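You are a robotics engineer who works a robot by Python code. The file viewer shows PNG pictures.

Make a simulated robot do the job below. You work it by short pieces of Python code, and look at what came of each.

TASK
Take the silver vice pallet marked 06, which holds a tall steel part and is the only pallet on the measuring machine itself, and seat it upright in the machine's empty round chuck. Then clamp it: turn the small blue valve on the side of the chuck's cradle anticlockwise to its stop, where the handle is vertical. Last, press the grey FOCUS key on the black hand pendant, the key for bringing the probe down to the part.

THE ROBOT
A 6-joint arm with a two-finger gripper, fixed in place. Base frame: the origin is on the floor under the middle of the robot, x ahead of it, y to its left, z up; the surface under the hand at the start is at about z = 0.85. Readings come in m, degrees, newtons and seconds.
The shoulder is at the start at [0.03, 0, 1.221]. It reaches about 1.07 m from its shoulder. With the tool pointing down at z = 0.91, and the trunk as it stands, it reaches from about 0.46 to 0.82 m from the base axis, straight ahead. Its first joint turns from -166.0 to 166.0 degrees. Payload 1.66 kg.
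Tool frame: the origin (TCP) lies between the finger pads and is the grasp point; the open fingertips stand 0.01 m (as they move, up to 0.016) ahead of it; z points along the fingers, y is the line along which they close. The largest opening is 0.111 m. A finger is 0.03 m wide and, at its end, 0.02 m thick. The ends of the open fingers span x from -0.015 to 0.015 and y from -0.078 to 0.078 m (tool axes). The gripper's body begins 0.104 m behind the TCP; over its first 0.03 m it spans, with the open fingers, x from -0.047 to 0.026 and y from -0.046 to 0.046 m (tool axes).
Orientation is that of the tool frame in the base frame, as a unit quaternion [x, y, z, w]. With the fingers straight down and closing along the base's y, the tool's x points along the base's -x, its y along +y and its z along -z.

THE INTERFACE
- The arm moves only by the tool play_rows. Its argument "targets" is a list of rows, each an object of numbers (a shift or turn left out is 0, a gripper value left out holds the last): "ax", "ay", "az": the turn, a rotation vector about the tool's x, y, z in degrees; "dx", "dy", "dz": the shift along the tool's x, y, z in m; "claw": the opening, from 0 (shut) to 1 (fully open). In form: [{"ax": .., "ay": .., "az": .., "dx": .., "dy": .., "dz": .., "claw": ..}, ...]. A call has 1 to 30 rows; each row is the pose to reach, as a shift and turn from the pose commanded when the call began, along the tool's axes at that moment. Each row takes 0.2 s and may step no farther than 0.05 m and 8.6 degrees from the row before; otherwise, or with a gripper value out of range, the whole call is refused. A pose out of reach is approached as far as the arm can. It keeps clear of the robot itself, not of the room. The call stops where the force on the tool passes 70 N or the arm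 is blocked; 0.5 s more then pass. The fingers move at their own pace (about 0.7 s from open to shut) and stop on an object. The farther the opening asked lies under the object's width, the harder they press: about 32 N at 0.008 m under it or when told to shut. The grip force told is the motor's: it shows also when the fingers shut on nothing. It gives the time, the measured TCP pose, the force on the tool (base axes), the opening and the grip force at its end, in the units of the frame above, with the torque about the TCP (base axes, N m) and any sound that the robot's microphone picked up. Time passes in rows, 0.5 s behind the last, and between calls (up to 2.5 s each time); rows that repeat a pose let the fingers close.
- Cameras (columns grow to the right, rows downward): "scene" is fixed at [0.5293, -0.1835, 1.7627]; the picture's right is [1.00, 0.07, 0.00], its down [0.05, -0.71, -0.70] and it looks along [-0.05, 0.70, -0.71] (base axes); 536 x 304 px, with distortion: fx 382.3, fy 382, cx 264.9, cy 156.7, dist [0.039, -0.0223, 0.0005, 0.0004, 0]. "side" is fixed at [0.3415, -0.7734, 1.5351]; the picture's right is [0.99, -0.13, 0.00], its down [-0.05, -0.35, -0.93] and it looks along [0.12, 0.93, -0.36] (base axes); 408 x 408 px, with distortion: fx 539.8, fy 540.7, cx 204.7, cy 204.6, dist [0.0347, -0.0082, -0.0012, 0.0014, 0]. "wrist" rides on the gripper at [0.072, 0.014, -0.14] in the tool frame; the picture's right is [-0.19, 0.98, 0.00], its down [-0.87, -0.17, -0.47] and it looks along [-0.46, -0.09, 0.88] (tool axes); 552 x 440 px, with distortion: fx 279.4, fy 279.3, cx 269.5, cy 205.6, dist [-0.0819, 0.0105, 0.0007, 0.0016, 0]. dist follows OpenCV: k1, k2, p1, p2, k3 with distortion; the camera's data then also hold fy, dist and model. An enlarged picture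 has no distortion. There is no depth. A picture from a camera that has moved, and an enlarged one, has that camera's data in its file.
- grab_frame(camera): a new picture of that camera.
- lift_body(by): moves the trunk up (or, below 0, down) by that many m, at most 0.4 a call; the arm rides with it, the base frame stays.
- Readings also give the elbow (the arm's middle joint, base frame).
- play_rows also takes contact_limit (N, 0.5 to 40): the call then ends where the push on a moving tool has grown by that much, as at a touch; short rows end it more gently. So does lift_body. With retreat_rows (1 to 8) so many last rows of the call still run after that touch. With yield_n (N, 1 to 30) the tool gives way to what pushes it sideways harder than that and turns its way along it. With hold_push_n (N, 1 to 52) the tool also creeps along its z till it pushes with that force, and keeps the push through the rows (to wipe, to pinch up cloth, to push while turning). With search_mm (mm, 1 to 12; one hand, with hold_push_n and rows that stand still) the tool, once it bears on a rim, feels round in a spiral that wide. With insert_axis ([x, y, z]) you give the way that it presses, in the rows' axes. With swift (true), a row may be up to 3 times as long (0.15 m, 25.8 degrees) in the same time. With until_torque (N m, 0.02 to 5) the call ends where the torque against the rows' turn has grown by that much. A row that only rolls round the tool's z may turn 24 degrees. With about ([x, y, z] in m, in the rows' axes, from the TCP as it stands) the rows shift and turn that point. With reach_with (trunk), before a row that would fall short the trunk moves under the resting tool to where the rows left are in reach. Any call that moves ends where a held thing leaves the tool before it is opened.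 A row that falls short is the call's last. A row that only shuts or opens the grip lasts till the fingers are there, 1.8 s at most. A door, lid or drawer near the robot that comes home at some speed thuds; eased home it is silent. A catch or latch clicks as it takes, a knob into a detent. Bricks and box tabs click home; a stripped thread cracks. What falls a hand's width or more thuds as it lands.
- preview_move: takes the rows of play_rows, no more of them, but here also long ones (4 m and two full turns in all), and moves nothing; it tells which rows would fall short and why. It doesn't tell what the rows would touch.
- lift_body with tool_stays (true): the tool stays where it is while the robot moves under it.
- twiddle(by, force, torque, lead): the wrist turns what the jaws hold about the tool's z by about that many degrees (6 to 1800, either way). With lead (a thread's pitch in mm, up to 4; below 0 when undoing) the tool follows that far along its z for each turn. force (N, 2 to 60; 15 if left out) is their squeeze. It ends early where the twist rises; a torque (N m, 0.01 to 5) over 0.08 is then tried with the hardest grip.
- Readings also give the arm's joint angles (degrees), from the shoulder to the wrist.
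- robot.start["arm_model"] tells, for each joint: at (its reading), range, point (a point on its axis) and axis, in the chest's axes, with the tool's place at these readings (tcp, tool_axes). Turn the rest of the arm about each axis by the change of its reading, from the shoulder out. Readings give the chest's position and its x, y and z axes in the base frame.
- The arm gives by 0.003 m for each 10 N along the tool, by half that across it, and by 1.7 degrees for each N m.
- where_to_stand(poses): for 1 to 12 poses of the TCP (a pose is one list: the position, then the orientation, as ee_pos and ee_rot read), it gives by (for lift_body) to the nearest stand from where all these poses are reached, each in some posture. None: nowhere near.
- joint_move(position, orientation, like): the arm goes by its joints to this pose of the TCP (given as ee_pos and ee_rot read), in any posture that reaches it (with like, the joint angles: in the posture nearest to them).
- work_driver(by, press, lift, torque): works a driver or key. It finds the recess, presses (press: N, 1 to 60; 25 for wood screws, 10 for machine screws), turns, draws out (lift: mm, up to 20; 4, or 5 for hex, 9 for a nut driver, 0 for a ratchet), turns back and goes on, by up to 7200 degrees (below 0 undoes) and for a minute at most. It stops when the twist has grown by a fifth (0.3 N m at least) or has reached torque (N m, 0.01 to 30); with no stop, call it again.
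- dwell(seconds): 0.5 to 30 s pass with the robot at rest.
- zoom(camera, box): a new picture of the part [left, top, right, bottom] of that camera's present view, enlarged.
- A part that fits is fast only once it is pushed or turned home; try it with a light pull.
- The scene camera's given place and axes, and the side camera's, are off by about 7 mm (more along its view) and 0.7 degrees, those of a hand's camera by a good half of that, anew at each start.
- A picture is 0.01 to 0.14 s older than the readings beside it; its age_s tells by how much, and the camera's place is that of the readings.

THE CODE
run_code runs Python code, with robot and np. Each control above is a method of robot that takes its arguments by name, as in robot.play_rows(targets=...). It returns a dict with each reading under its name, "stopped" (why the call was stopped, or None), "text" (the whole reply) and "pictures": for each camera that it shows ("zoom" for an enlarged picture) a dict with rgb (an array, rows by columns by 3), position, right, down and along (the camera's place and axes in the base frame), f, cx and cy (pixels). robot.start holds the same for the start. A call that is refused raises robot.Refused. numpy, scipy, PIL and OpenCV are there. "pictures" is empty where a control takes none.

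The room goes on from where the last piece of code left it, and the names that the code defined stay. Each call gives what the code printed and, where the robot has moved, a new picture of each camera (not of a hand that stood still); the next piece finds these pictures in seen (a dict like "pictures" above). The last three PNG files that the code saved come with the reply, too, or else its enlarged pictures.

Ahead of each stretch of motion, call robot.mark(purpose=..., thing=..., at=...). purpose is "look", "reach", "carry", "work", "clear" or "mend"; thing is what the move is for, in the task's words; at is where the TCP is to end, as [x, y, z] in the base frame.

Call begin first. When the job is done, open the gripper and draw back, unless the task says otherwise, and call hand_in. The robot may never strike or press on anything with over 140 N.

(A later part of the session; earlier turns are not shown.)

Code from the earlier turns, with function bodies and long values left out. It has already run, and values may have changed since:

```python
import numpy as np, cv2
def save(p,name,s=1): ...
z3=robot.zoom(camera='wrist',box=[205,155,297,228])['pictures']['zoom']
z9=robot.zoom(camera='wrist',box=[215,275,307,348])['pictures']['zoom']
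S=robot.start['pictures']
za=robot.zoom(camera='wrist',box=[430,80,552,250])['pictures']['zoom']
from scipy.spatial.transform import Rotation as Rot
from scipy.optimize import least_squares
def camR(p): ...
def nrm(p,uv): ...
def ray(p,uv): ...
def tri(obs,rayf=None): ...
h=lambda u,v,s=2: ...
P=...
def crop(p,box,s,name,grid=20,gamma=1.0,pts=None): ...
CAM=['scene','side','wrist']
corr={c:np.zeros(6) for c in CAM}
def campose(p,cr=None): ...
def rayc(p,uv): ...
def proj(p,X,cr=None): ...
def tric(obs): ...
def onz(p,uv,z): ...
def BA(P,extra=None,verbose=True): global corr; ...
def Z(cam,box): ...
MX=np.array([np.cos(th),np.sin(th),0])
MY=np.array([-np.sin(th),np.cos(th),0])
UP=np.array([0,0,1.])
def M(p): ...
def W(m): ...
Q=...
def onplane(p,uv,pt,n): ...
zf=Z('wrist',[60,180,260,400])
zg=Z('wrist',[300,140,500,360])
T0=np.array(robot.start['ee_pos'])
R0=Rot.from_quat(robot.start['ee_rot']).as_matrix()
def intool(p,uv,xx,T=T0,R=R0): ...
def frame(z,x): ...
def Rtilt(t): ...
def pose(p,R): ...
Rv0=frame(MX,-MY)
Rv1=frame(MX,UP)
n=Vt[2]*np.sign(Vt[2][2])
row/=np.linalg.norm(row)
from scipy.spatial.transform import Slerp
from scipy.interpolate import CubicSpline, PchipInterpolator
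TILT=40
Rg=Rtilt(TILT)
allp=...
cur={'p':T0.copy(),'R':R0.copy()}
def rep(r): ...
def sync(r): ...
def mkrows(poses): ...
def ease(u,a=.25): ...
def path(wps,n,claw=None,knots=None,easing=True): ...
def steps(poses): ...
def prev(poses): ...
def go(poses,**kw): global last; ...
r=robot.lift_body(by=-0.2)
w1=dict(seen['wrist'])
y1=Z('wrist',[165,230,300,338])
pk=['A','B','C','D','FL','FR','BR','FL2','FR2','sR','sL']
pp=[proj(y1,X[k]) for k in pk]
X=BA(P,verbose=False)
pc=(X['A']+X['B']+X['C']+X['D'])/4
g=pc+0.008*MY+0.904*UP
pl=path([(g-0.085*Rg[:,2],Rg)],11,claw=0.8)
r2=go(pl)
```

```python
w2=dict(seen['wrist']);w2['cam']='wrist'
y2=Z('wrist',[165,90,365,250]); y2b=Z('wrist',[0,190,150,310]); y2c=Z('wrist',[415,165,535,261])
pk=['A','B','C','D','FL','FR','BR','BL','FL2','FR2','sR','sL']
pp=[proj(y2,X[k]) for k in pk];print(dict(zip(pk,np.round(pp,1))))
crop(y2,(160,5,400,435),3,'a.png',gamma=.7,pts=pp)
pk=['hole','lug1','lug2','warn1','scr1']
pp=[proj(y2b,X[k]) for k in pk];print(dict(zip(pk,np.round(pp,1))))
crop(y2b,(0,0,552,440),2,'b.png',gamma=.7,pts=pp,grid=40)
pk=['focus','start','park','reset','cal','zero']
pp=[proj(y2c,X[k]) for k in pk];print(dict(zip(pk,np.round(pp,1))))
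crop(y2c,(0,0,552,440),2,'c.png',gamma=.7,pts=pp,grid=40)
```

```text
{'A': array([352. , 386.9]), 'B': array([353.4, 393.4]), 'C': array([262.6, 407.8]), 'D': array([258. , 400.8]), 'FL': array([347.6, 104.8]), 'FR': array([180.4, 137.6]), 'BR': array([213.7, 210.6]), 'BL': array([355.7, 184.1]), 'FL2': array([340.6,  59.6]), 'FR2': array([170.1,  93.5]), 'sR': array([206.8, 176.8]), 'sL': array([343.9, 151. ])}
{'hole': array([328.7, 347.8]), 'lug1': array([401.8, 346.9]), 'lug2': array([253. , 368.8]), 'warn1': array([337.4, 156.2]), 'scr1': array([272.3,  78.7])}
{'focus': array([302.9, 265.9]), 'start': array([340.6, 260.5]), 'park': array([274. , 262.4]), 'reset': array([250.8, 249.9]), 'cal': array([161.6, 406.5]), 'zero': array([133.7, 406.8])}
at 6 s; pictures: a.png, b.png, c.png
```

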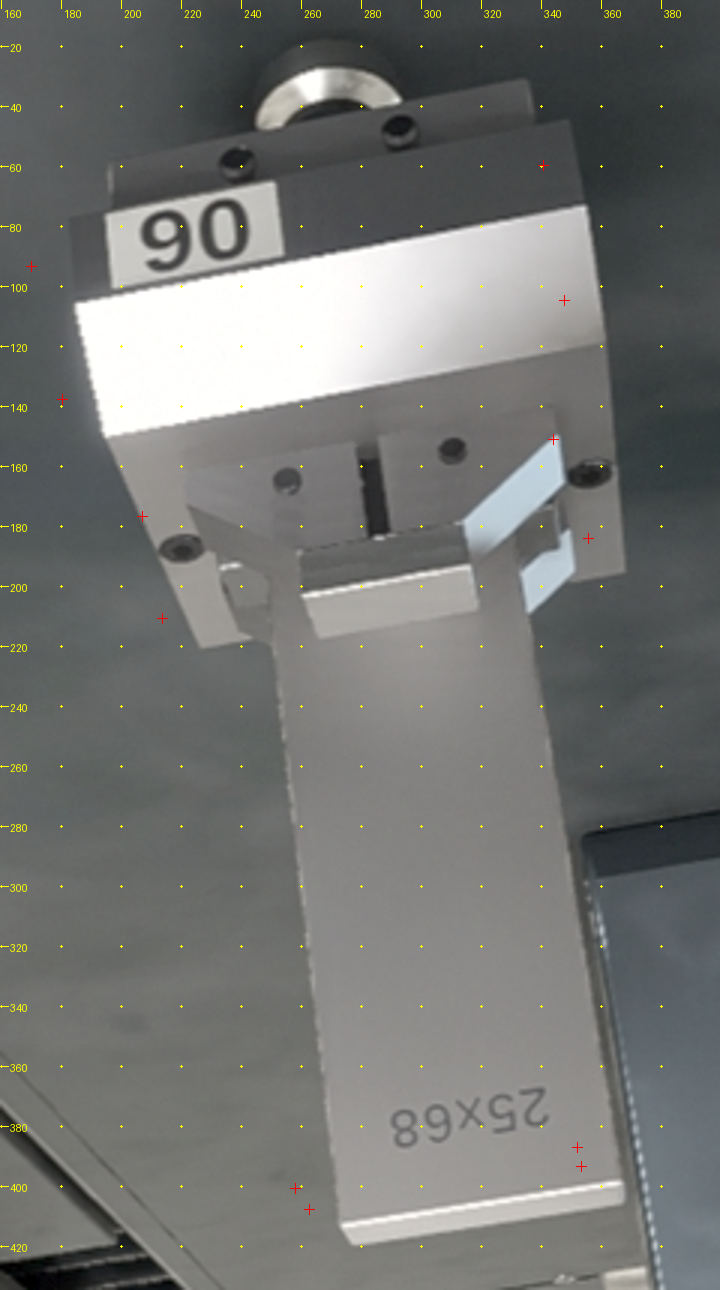

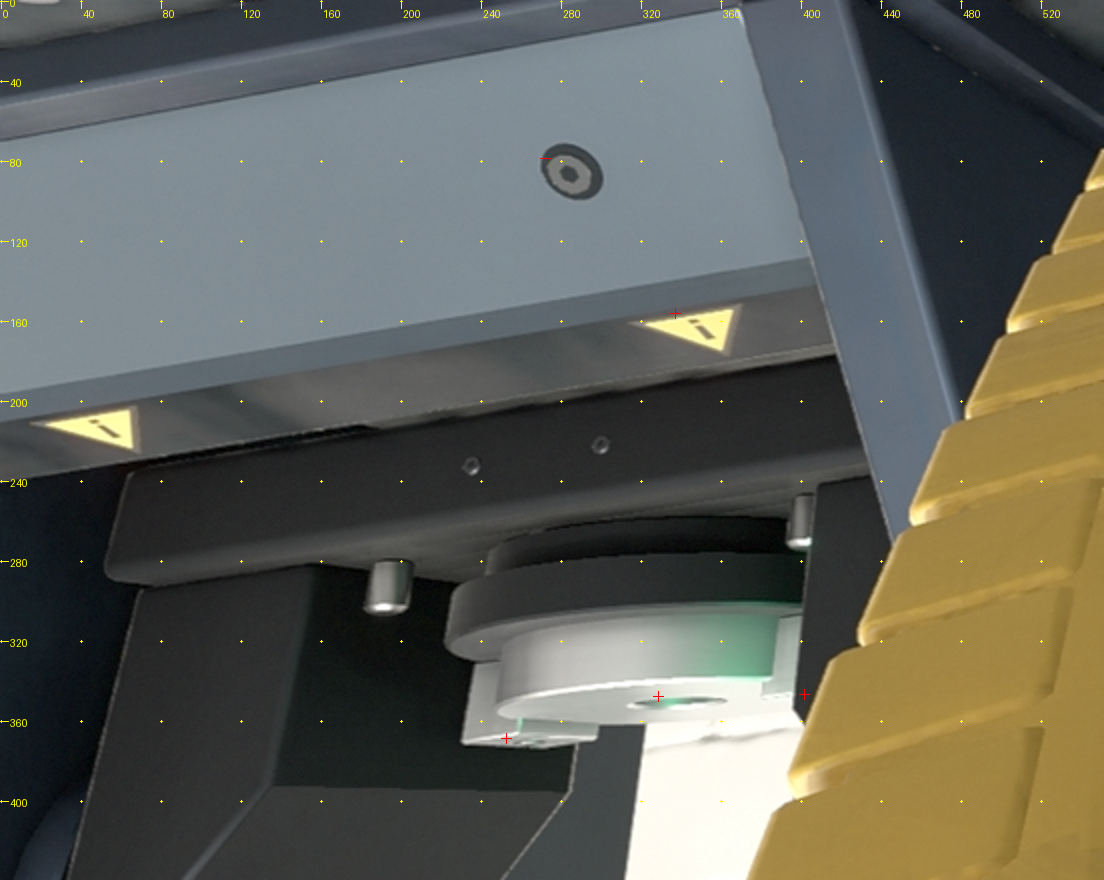

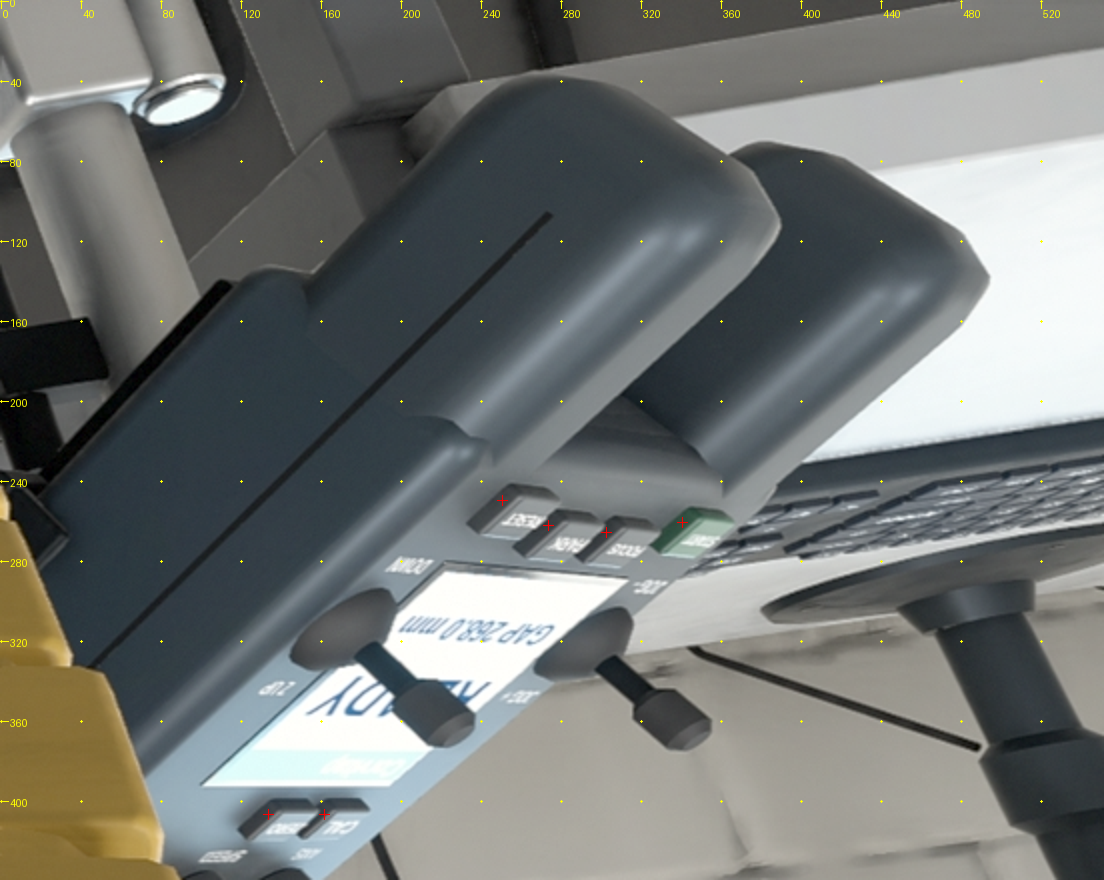

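```python
for k,uv in {'A':(366.7,398),'B':(367.7,405.3),'C':(277,419.5),'D':(272.5,412),'FL':(361.7,118.3),'FR':(194.5,150),'FL2':(355,73),'FR2':(184.3,105.7),'sL':(355.8,162.2),'sR':(220,187),'BR':(226.3,220.5),'BL':(368.3,195)}.items(): P[k].append((y2,uv))
for k,uv in {'hole':(339.5,350.5),'lug2':(264,370),'warn1':(350,164),'scr1':(284.5,86)}.items(): P[k].append((y2b,uv))
for k,uv in {'focus':(312.5,274),'start':(350,269),'park':(284,271),'reset':(260.5,259),'cal':(168,412.5)}.items(): P[k].append((y2c,uv))
P['pin2']=Q['pin2']+[(y2b,(192,303))]
P['led']=Q['led'];P['10x']=Q['10x']
Pv=P.pop('valve')
for z in (z3,z9,za,zf,zg,S['wrist']): z['view']='v0'
y1['view']='v1'
for z in (y2,y2b,y2c,w2): z['view']='v2'
def campose(p,cr=None):
    cr=cr or corr
    c=cr[p['cam']]+cr.get(p.get('view'),0)
    if '_R' not in p: p['_R']=camR(p)
    R=p['_R']
    return np.array(p['position'],float)+R@c[:3], R@cv2.Rodrigues(np.array(c[3:]))[0]
def BA(P,extra=None,verbose=True):
    global corr
    keys=list(P); X0=np.array([tric(P[k])[0] for k in keys])
    views=sorted({p['view'] for k in P for p,_ in P[k] if 'view' in p}); CC=CAM+views;N=6*len(CC)
    sig={'scene':[.004,.004,.007]+[np.radians(.45)]*3,'side':[.004,.004,.007]+[np.radians(.45)]*3,'wrist':[.0023,.0023,.004]+[np.radians(.25)]*3}
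    for v in views: sig[v]=[.0005]*3+[np.radians(.07)]*3
    def res(x):
        cr={c:x[6*i:6*i+6] for i,c in enumerate(CC)}; r=[]
        for c in CC: r+=list(cr[c]/sig[c])
        X=x[N:].reshape(-1,3)
        for k,Xk in zip(keys,X):
            for p,uv in P[k]: r+=list((proj(p,Xk,cr)-uv)/0.8)
        if extra: r+=extra(cr,dict(zip(keys,X)))
        return np.array(r)
    x0=np.r_[np.concatenate([corr.get(c,np.zeros(6)) for c in CC]),X0.ravel()]
    s=least_squares(res,x0,loss='soft_l1',f_scale=2,x_scale=0.001,max_nfev=25)
    corr={c:s.x[6*i:6*i+6] for i,c in enumerate(CC)}
    sd=np.sqrt(np.diag(np.linalg.inv(s.jac.T@s.jac)))
    X=dict(zip(keys,s.x[N:].reshape(-1,3)))
    for i,c in enumerate(CC): print(c,corr[c][:3]*1000,np.degrees(corr[c][3:]),'sd',sd[6*i:6*i+3]*1000)
    if verbose:
        for i,k in enumerate(keys): print(k,X[k],M(X[k]),'sd',np.round(sd[N+3*i:N+3+3*i]*1000,1),[round(float(np.linalg.norm(proj(p,X[k])-uv)),1) for p,uv in P[k]])
    return X
X=BA(P)
T0=np.array([0.2600,0.4145,1.204])
for a,b in [((303,35),(206,48)),((240,47),(276,38)),((200,148),(312,138)),((124,362),(386,362))]:
    print(intool(zf,a,.015,T0),intool(zg,b,.015,T0))
def tcp_from_cam(p):
    R=camR(p)@(R0.T@camR(S['wrist'])).T
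    return p['position']-R@(R0.T@(S['wrist']['position']-T0)),R
print(tcp_from_cam(w2)[0],cur['p'],r2['ee_pos'])
```

```text
scene [ 2.7435  0.2415 -1.1714] [-0.0936 -0.3626  0.181 ] sd [1.9932 1.7517 3.3016]
side [-4.2269  0.6114  0.968 ] [ 0.2531 -0.0083 -0.1554] sd [2.4327 2.1502 4.235 ]
wrist [-0.0435 -0.4996 -4.7226] [ 0.1901  0.0608 -0.3722] sd [1.5034 1.8062 1.4482]
v0 [ 0.1257 -0.2518  0.032 ] [ 0.0634  0.004  -0.006 ] sd [0.4316 0.456  0.4607]
v1 [0.0792 0.096  0.0337] [-0.0065  0.0042 -0.0035] sd [0.4122 0.4275 0.4501]
v2 [-0.2102  0.1261 -0.1304] [-0.0387 -0.0035 -0.014 ] sd [0.4705 0.4471 0.4774]
A [0.3729 0.357  0.9806] [-0.3482 -0.2158  0.9806] sd [1.  1.6 1.9] [0.7, 1.2, 0.2, 0.3, 0.5]
B [0.3777 0.3618 0.9806] [-0.3482 -0.209   0.9806] sd [1.  1.6 1.9] [0.2, 1.0, 0.6, 0.1, 0.3]
C [0.3952 0.3443 0.9806] [-0.3234 -0.209   0.9806] sd [1.  1.6 1.9] [0.2, 0.6, 0.2, 0.2, 0.4]
D [0.3905 0.3395 0.9803] [-0.3233 -0.2157  0.9803] sd [1.  1.6 1.9] [0.1, 0.5, 0.2, 0.1, 0.1]
hole [0.7674 0.2651 0.9625] [-0.0042 -0.0018  0.9625] sd [1.5 1.9 2.2] [0.3, 0.4, 0.2]
lug1 [0.739  0.2918 0.9682] [-0.0432 -0.003   0.9682] sd [1.5 2.1 2.5] [0.2, 0.4]
lug2 [0.7947 0.2375 0.9668] [ 0.0346 -0.0021  0.9668] sd [1.6 1.9 2.2] [0.1, 0.8, 0.5]
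warn1 [0.6555 0.2512 0.9029] [-0.0735 -0.0907  0.9029] sd [1.3 1.8 2.2] [1.0, 0.7, 0.2, 0.8]
scr1 [0.6225 0.2253 0.8847] [-0.0785 -0.1325  0.8847] sd [1.3 1.8 2.2] [0.2, 0.2, 0.1, 0.2]
focus [0.365  0.8362 0.9293] [-0.6926  0.1174  0.9293] sd [1.4 2.5 2.4] [0.2, 0.3, 0.1, 0.2]
start [0.3567 0.8622 0.927 ] [-0.7168  0.13    0.927 ] sd [1.4 2.6 2.4] [0.6, 0.4, 0.1, 0.1]
park [0.3685 0.8103 0.9293] [-0.6719  0.1016  0.9293] sd [1.3 2.4 2.3] [0.2, 0.5, 0.3, 0.3]
reset [0.3682 0.7833 0.9268] [-0.6529  0.0824  0.9268] sd [1.3 2.3 2.3] [0.1, 0.2, 0.3, 0.2]
cal [0.4474 0.8626 0.9708] [-0.653   0.1943  0.9708] sd [1.4 2.6 2.3] [0.6, 0.6, 0.1, 0.8]
zero [0.4509 0.8388 0.971 ] [-0.6337  0.18    0.971 ] sd [1.4 2.6 2.4] [0.3, 0.3, 0.3]
estop [0.4772 0.7984 1.0006] [-0.5866  0.1701  1.0006] sd [1.3 2.4 2.3] [0.8, 0.6, 0.4]
FL [0.3526 0.3529 0.9068] [-0.3596 -0.2331  0.9068] sd [1.1 1.6 2.1] [0.6, 0.5, 0.2, 0.2, 0.4]
FR [0.386  0.3195 0.907 ] [-0.3124 -0.2331  0.907 ] sd [1.1 1.6 2. ] [0.6, 0.4, 0.1, 0.1, 0.2]
BR [0.415  0.3484 0.9068] [-0.3123 -0.1921  0.9068] sd [1.1 1.6 2.1] [0.2, 0.1, 0.2]
FL2 [0.347  0.3472 0.898 ] [-0.3596 -0.241   0.898 ] sd [1.1 1.6 2.1] [0.1, 0.4, 0.3, 0.1, 0.1]
FR2 [0.3805 0.3139 0.8978] [-0.3123 -0.2409  0.8978] sd [1.1 1.6 2.1] [0.8, 0.4, 0.1, 0.2, 0.4]
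sR [0.3986 0.3357 0.9073] [-0.3149 -0.2127  0.9073] sd [1.1 1.6 2.1] [0.7, 0.5, 0.5, 0.4]
sL [0.3691 0.3654 0.9071] [-0.3568 -0.2126  0.9071] sd [1.1 1.6 2.1] [0.5, 0.1, 0.1, 0.5]
BL [0.3817 0.382  0.9067] [-0.3596 -0.1919  0.9067] sd [1.1 1.6 2.1] [0.1, 0.1, 0.1]
pin2 [0.783  0.2055 0.936 ] [ 0.049  -0.0329  0.936 ] sd [1.6 1.9 2.3] [0.3, 0.4, 0.2]
led [0.7199 0.3518 1.0291] [-0.0991  0.0259  1.0291] sd [1.5 2.4 2.5] [0.1, 0.1]
10x [0.7234 0.284  1.274 ] [-0.0487 -0.0196  1.274 ] sd [1.5 2.3 2.1] [0.3, 0.4]
[ 0.015  -0.0575 -0.0014] [ 0.015   0.0602 -0.0006]
[ 0.015  -0.0779 -0.0025] [ 0.015   0.0793 -0.0021]
[ 0.015  -0.0621 -0.0556] [ 0.015   0.0632 -0.0556]
[ 0.015  -0.0464 -0.104 ] [ 0.015   0.0479 -0.1043]
[0.3546 0.3187 0.9696] [0.3545 0.3174 0.9691] [0.3542, 0.3171, 0.9711]
at 6 s; pictures: none, as the robot has not moved
```

```python
yf=Z('wrist',[100,170,230,274]);yf['view']='v2'
yg=Z('wrist',[300,140,500,360]);yg['view']='v2'
ys=Z('side',[105,225,195,315])
T2,R2=tcp_from_cam(w2)
tp=[T2+R2@np.array([sx*.015,sy,zz]) for sx in(-1,1) for sy in(-.0445,-.0645,.0445,.0645) for zz in (0.0,0.015)]
crop(yf,(0,0,552,440),2,'a.png',gamma=.8,grid=40,pts=[proj(yf,q) for q in tp]);crop(yg,(0,0,552,440),2,'b.png',gamma=.8,grid=40,pts=[proj(yg,q) for q in tp]);crop(ys,(0,0,408,408),2,'c.png',gamma=.8,grid=40,pts=[proj(ys,q) for q in tp])
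```

```text
at 6 s; pictures: a.png, b.png, c.png
```

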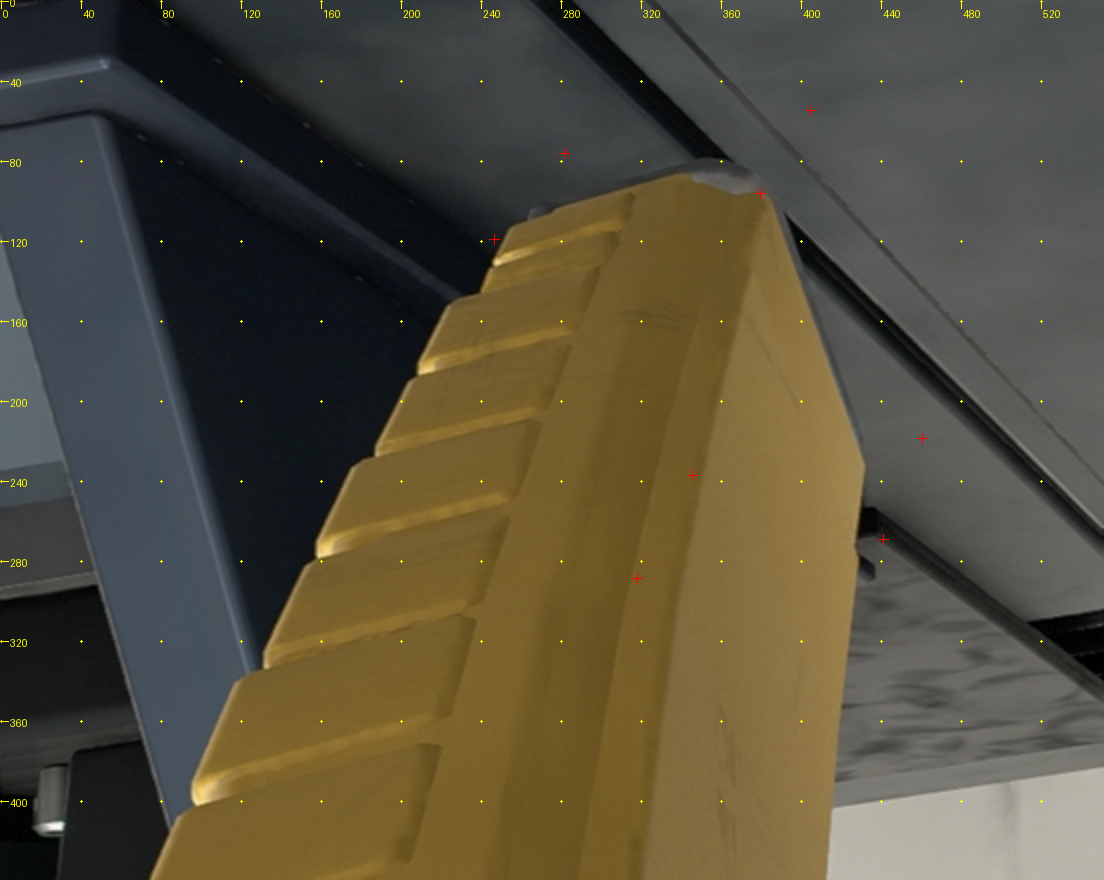

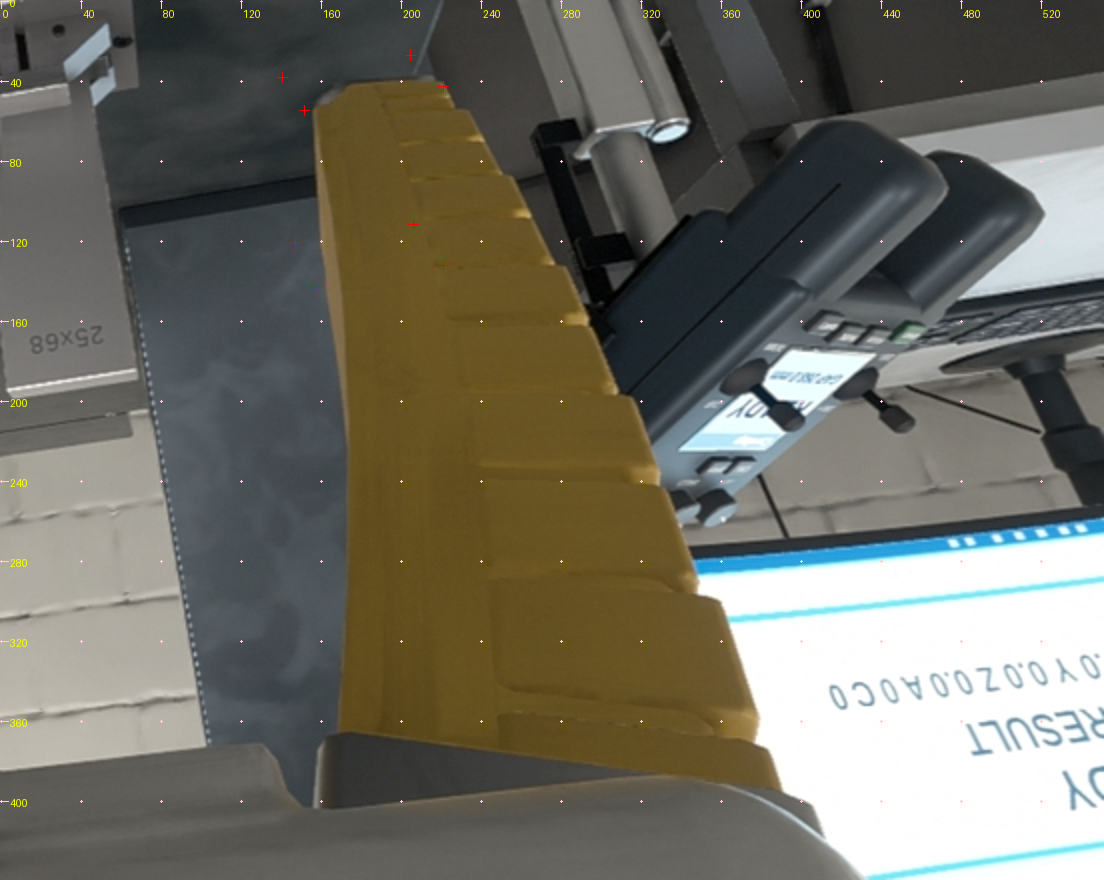

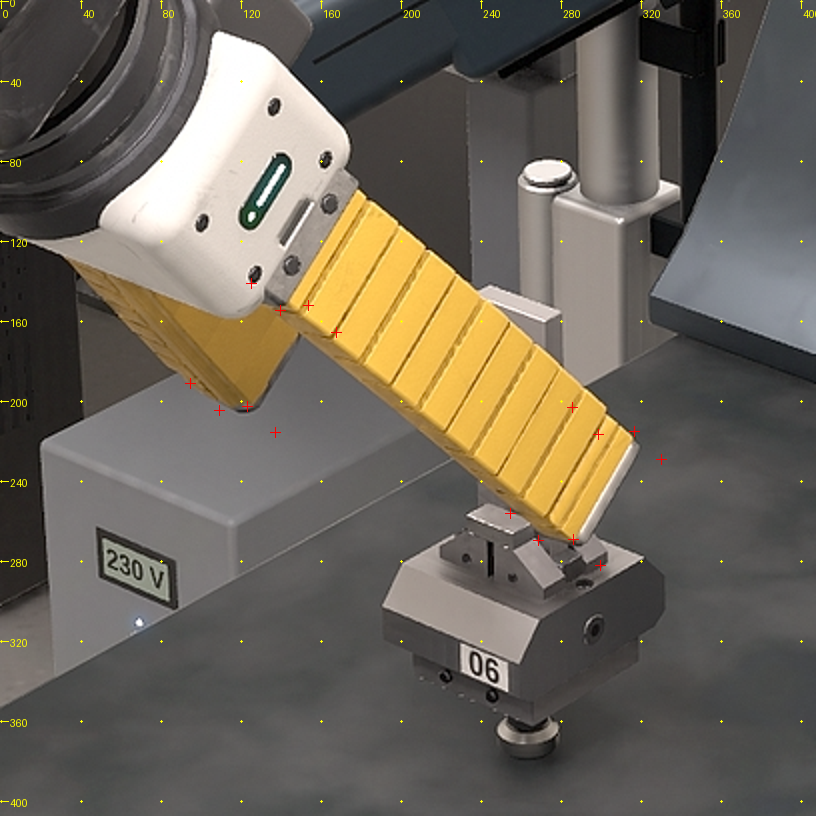

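```python
for uv in [(379,97),(365,170),(350,240),(338,300),(325,400)]: print(intool(yf,uv,.0135,T2,R2))
for uv in [(156,55),(163,100),(171,160),(174,220),(174,290),(169,362)]: print(intool(yg,uv,.0135,T2,R2))
pcm=np.array([-0.3351,-0.2125,0.9068])
g=W(pcm+[0,0.001,-0.0005])
robot.mark(purpose='reach',thing='silver vice pallet 06',at=[float(a) for a in g])
pl=path([(g,Rg)],9,claw=0.62)
t=prev(pl)
if 'every row' in t:
    r3=go(pl)
    ys=Z('side',[115,235,195,315]);yc=Z('scene',[185,205,255,265]);y3=Z('wrist',[150,110,400,310]);y3['view']='v3'
    crop(ys,(0,0,408,408),2,'a.png',gamma=.8,grid=40);crop(yc,(0,0,536,306),2,'b.png',gamma=.8,grid=40);crop(y3,(0,0,552,440),2,'c.png',gamma=.8,grid=40,pts=[proj(y3,X[k]) for k in ['FL','FR','FL2','FR2']])
```

```text
[ 0.0135 -0.0461  0.0035]
[ 0.0135 -0.0415 -0.02  ]
[ 0.0135 -0.0382 -0.0375]
[ 0.0135 -0.0359 -0.0497]
[ 0.0135 -0.032  -0.0661]
[0.0135 0.0463 0.0028]
[ 0.0135  0.041  -0.0272]
[ 0.0135  0.0359 -0.0544]
[ 0.0135  0.0316 -0.073 ]
[ 0.0135  0.0274 -0.0886]
[ 0.0135  0.0237 -0.1004]
steps (np.float64(0.01148290221798147), np.float64(8.323668583819516e-15))
every row is in reach
{'stopped': None, 't': 7.7, 'ee_pos': [0.385, 0.3516, 0.9065], 'ee_rot': [-0.359, 0.868, 0.133, 0.315], 'ft_force': [0.2, -0.3, -0.1], 'moment': [0.0, 0.01, 0.01], 'gripper_width': 0.0695, 'grip_force': 1.4, 'joint angles': [-44.4, 8.8, 0.0, 148.3, 0.7, 49.9, -0.8], 'trunk travel left (down, up)': [-0.018, 0.572]}
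["joints allow a turn about the tool's z of: [170.0, -170.0]"]
M [-0.3358 -0.2111  0.9065] err mm [-0.1762  0.7949  0.2   ] rot err [-0.2316 -0.0041  0.1449]
at 8 s; pictures: scene, wrist, side, a.png, b.png, c.png
```

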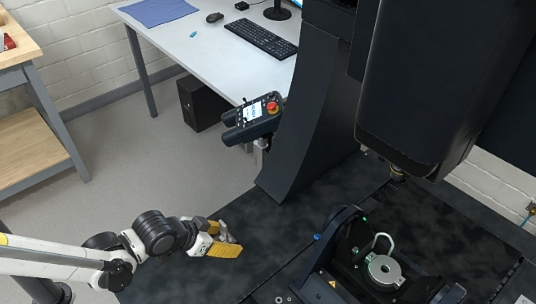

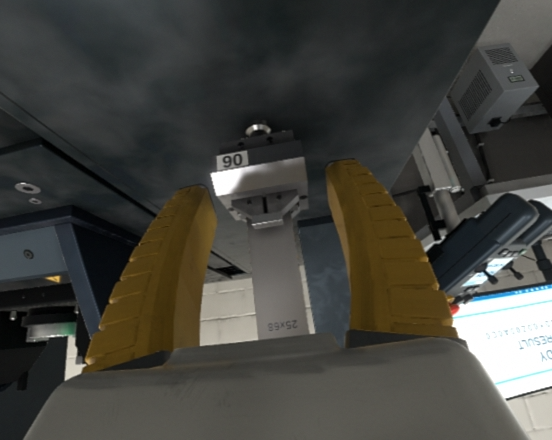

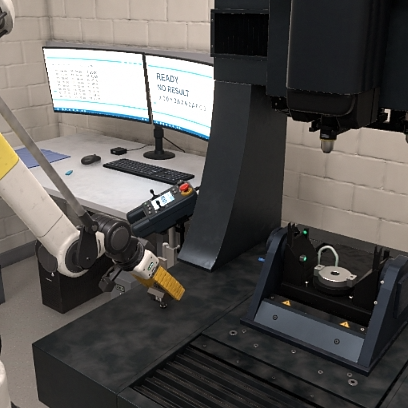

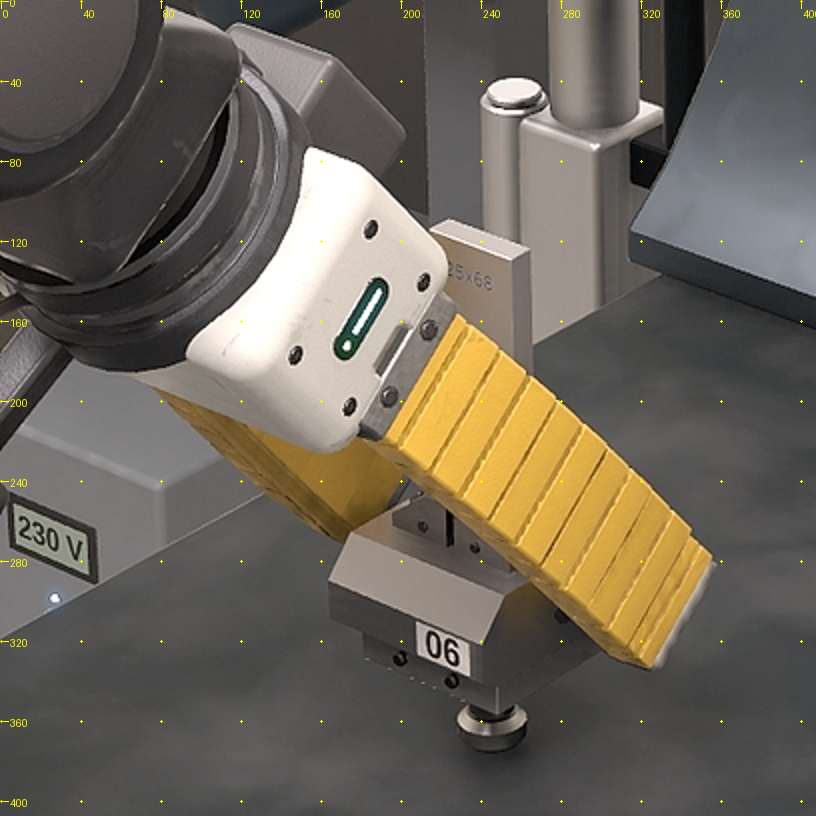

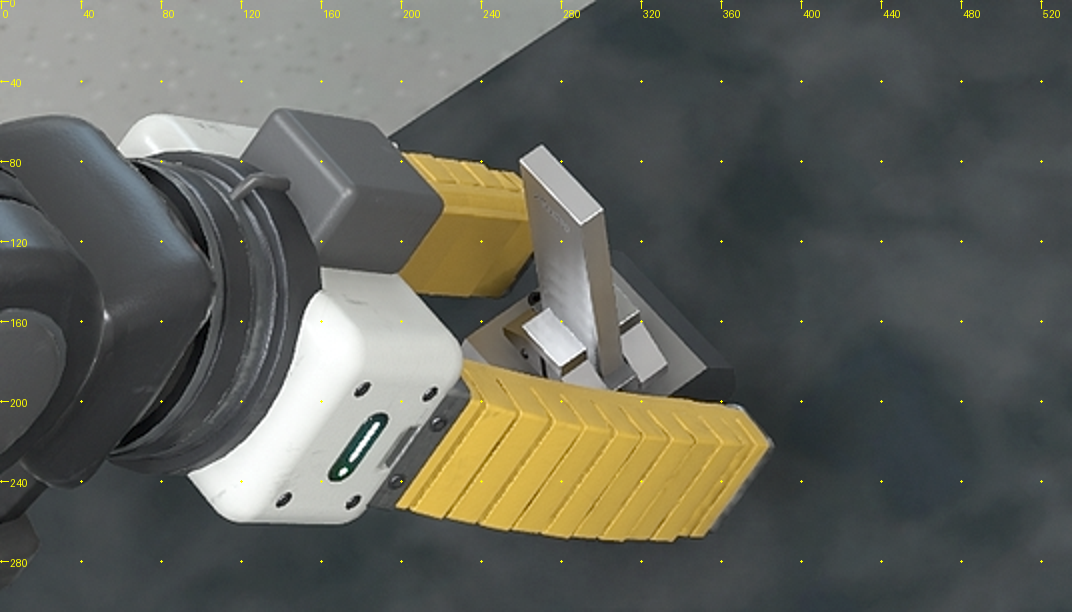

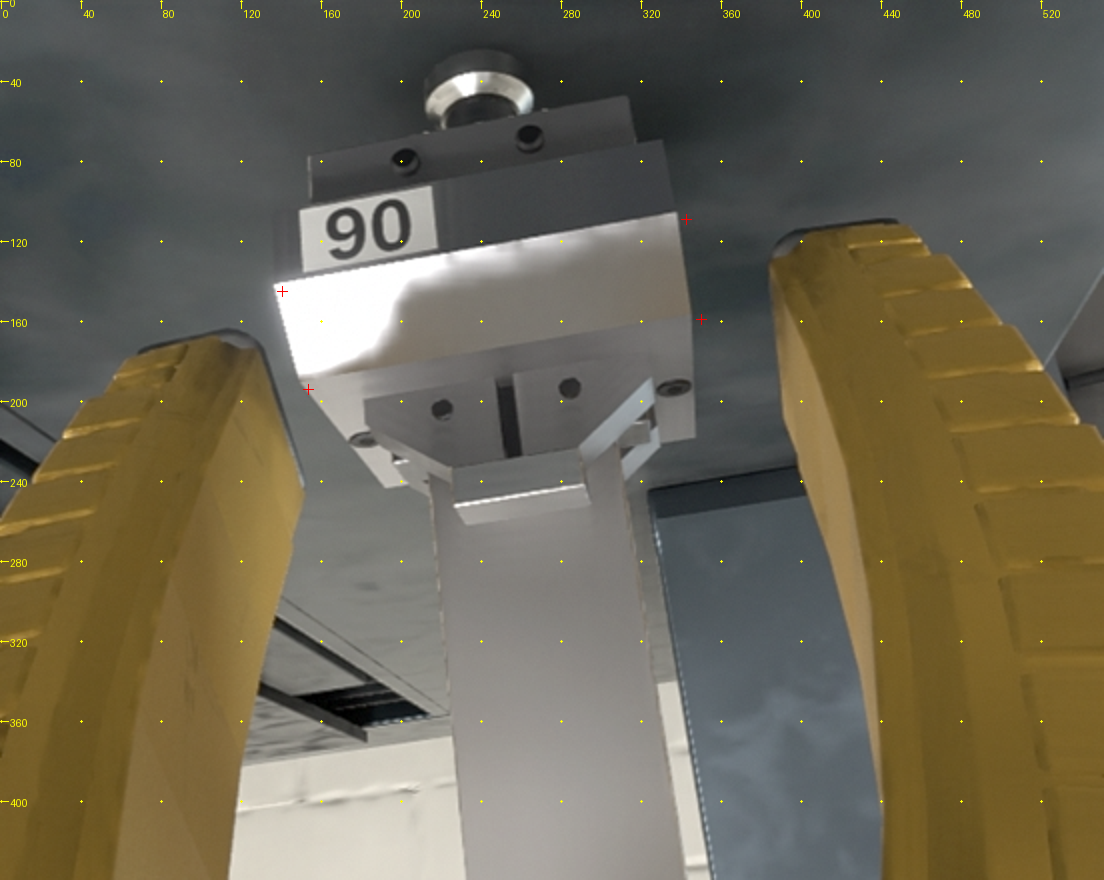

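```python
# pallet model in machine axes, origin at centre of the body's top face
PM={'A':(-.0124,-.0034,.0738),'B':(-.0124,.0034,.0738),'C':(.0124,.0034,.0738),'D':(.0124,-.0034,.0738),
'FL':(-.0236,-.0205,0),'FR':(.0236,-.0205,0),'BR':(.0236,.0205,0),'BL':(-.0236,.0205,0),'FL2':(-.0236,-.0284,-.009),'FR2':(.0236,-.0284,-.009),'sR':(.021,0,.0004),'sL':(-.021,0,.0004)}
RM=np.array([MX,MY,UP]).T
def fitpallet(obs,c0,rotsig=5):
    def res(x):
        R=RM@Rot.from_rotvec(x[3:]).as_matrix()
        return np.r_[np.concatenate([proj(p,W(x[:3])+R@np.array(PM[k]))-uv for k,p,uv in obs]),np.degrees(x[3:])/rotsig]
    s=least_squares(res,np.r_[c0,0,0,0],x_scale=.001)
    return s.x[:3],np.degrees(s.x[3:]),np.round(s.fun,1)
ob3={'FL':(345.5,155.5),'FR':(149,190),'FL2':(338,105),'FR2':(136,141.5),'sL':(336.5,193),'sR':(181,219),'BL':(347,217.5),'BR':(192,243.5)}
c3,a3,e=fitpallet([(k,y3,uv) for k,uv in ob3.items()],pcm,rotsig=.2);print(c3,a3,e)
w3=dict(seen['wrist']);T3,R3=tcp_from_cam(w3);print('tcp',M(T3),'pallet in tool',R3.T@(W(c3)-T3))
for uv in [(128,173),(105,240),(80,310),(384,131),(405,200),(424,260)]: print(intool(y3,uv,.0135,T3,R3))
y3b=Z('wrist',[0,240,140,352]);y3b['view']='v3'
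crop(y3b,(0,0,552,440),2,'a.png',gamma=.7,grid=40,pts=[proj(y3b,X[k]) for k in ['hole','lug2','warn1','scr1']])
```

```text
[-0.3349 -0.2131  0.9059] [-0.0719  0.0043 -0.0702] [-0.4 -0.  -0.3 -0.3 -0.4 -0.4 -0.  -0.2  0.2  0.3  1.2  0.5  0.2  0.2 -0.3 -0.  -0.4  0.  -0.4]
tcp [-0.3351 -0.21    0.9045] pallet in tool [ 0.0015 -0.0002 -0.003 ]
[ 0.0135 -0.0346  0.0055]
[ 0.0135 -0.0321 -0.0314]
[ 0.0135 -0.0306 -0.0569]
[0.0135 0.0356 0.0041]
[ 0.0135  0.0331 -0.0351]
[ 0.0135  0.0318 -0.0576]
at 8 s; pictures: a.png
```

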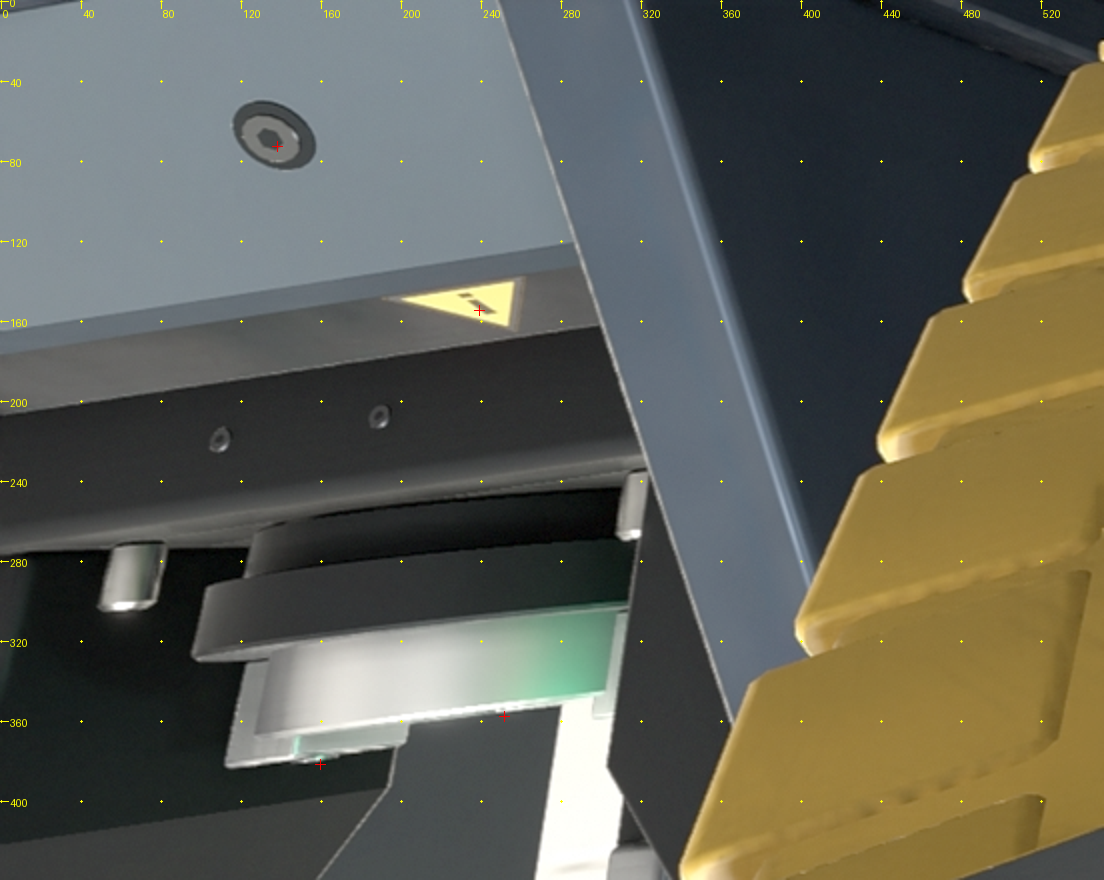

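```python
g2=g+0.0006*MX-0.003*MY
robot.mark(purpose='reach',thing='silver vice pallet 06',at=[float(a) for a in g2])
r4=go([((g+g2)/2,Rg,.55),(g2,Rg,.48),(g2,Rg,.42),(g2,Rg,0.0)])
y4=Z('wrist',[150,110,400,310]);y4['view']='v4';yc4=Z('scene',[185,205,255,265]);ys4=Z('side',[115,235,195,315])
crop(ys4,(0,0,408,408),2,'a.png',gamma=.8,grid=40);crop(yc4,(0,0,536,306),2,'b.png',gamma=.8,grid=40);crop(y4,(0,0,552,440),2,'c.png',gamma=.8,grid=40,pts=list(ob3.values()))
```

```text
{'stopped': None, 't': 9.6, 'ee_pos': [0.3828, 0.3485, 0.9078], 'ee_rot': [-0.359, 0.868, 0.133, 0.316], 'ft_force': [-1.2, -1.4, 2.9], 'moment': [-0.06, 0.03, 0.01], 'gripper_width': 0.0436, 'grip_force': 34.2, 'joint angles': [-44.3, 8.0, 0.0, 147.9, 0.9, 50.0, -1.0], 'trunk travel left (down, up)': [-0.018, 0.572]}
['mean force: [-0.89, -1.13, 2.71]', "joints allow a turn about the tool's z of: [170.0, -170.0]"]
M [-0.3352 -0.2148  0.9078] err mm [-0.6791  0.2405  1.5   ] rot err [-0.1903 -0.1036  0.1298]
at 10 s; pictures: scene, wrist, side, a.png, b.png, c.png
```

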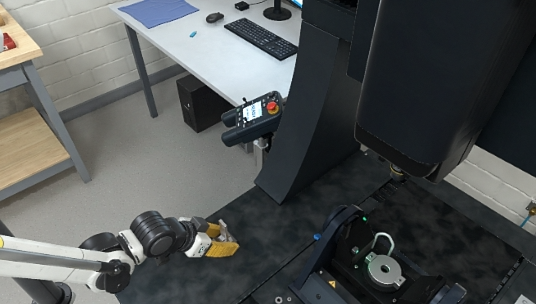

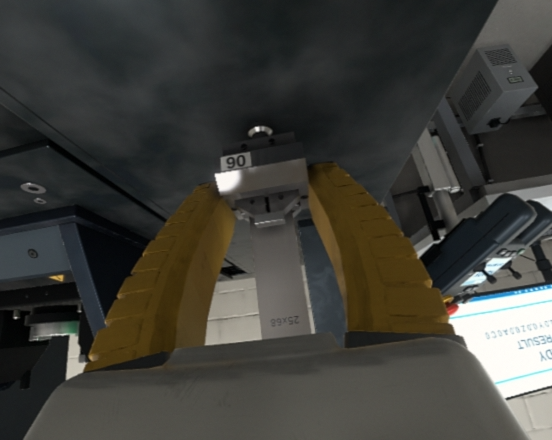

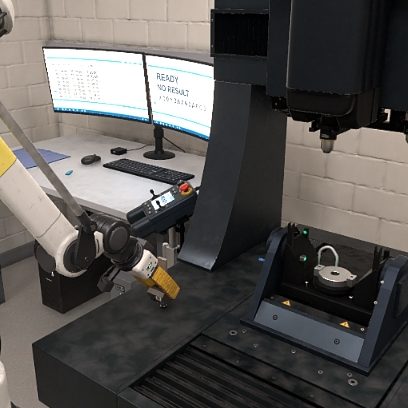

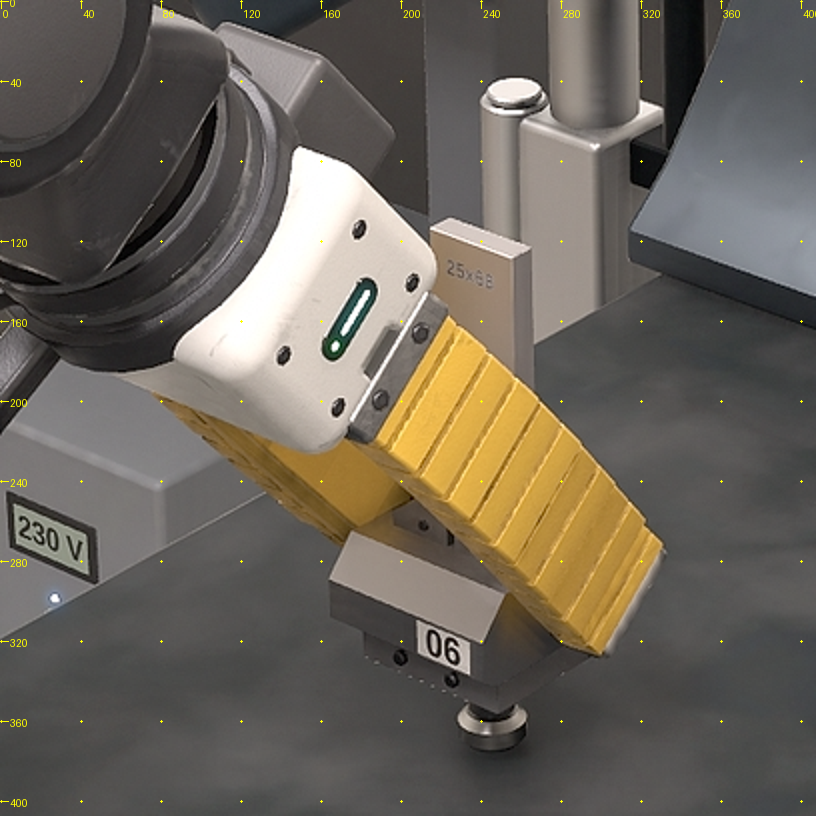

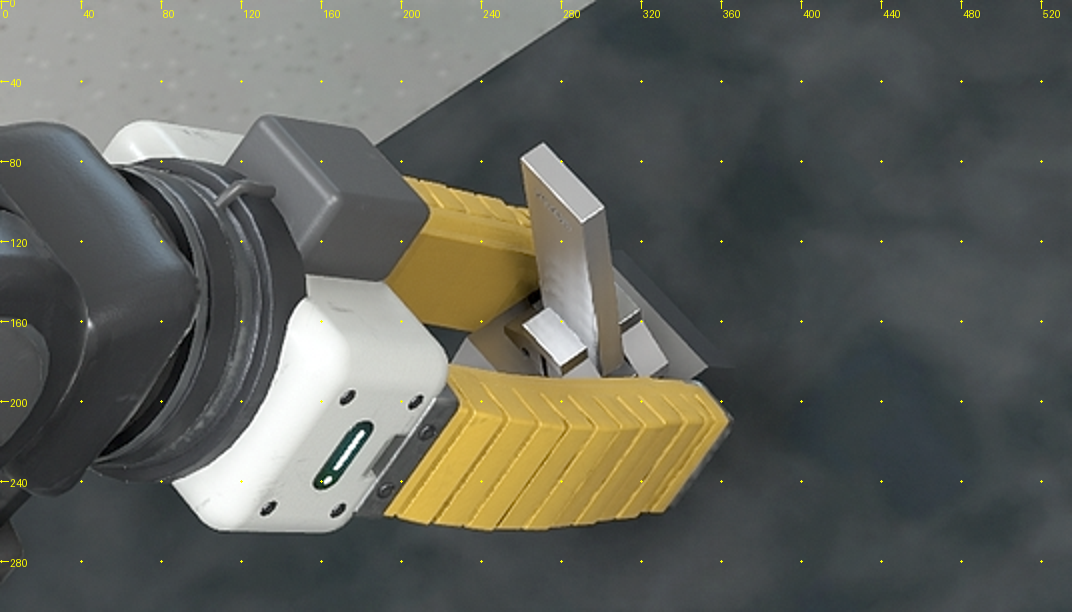

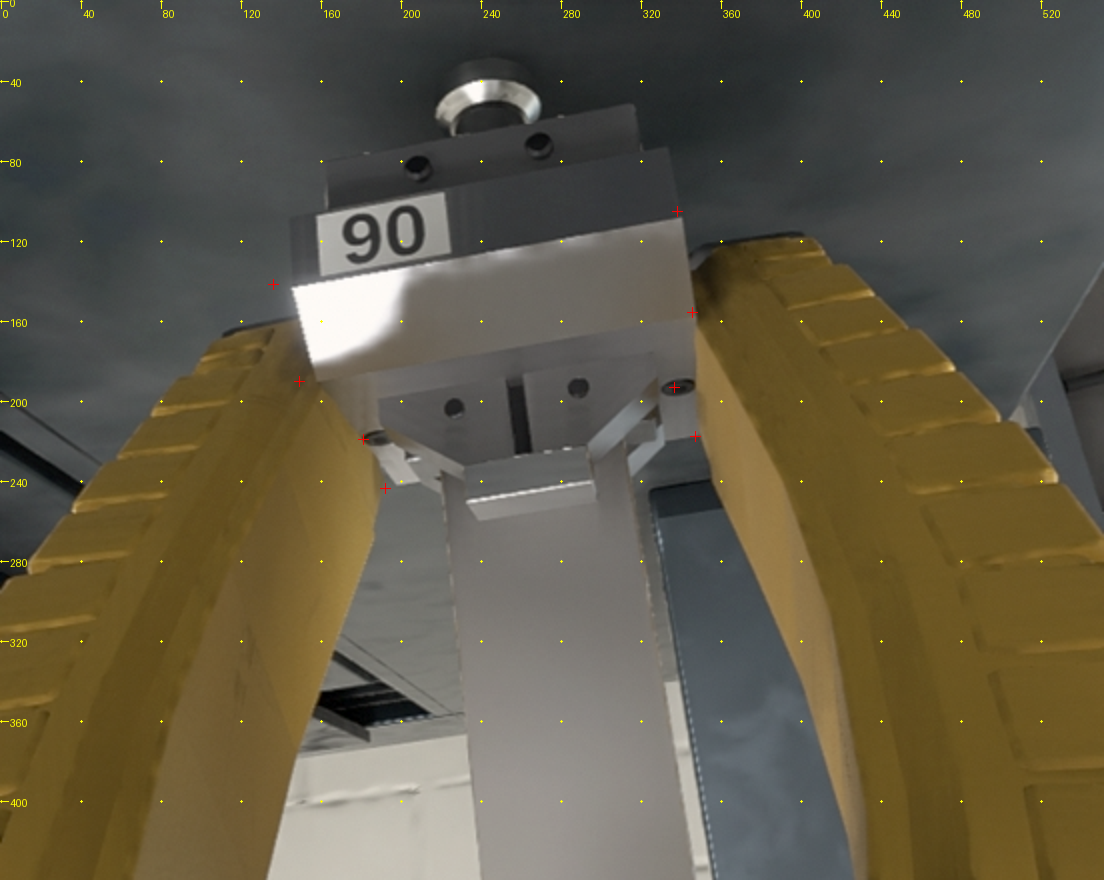

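```python
hm=M(X['hole'])
seat=W([hm[0]+0.0010,hm[1]-0.002,0.9625+0.029])
robot.mark(purpose='carry',thing='silver vice pallet 06',at=[float(a) for a in seat])
r5=go(path([(g2+0.045*UP,Rg)],5))
y5=Z('wrist',[150,110,400,310]);y5['view']='v5'
ob4={'FL':(347.5,157),'FR':(157.5,190),'FL2':(340.5,107.5),'FR2':(145,143),'sL':(338.5,193),'sR':(187.5,218)}
crop(y5,(0,0,552,440),2,'c.png',gamma=.8,grid=40,pts=list(ob4.values()))
```

```text
{'stopped': None, 't': 11.0, 'ee_pos': [0.3842, 0.35, 0.9514], 'ee_rot': [-0.359, 0.868, 0.133, 0.316], 'ft_force': [0.0, 0.3, -5.3], 'moment': [0.0, -0.01, 0.0], 'gripper_width': 0.0436, 'grip_force': 33.1, 'joint angles': [-44.3, 0.0, 0.0, 136.7, 0.8, 50.0, -0.9], 'trunk travel left (down, up)': [-0.018, 0.572]}
["joints allow a turn about the tool's z of: [170.0, -170.0]"]
M [-0.3352 -0.2128  0.9514] err mm [0.7209 1.7405 0.1   ] rot err [-0.1903 -0.1036  0.1298]
at 11 s; pictures: scene, wrist, side, c.png
```

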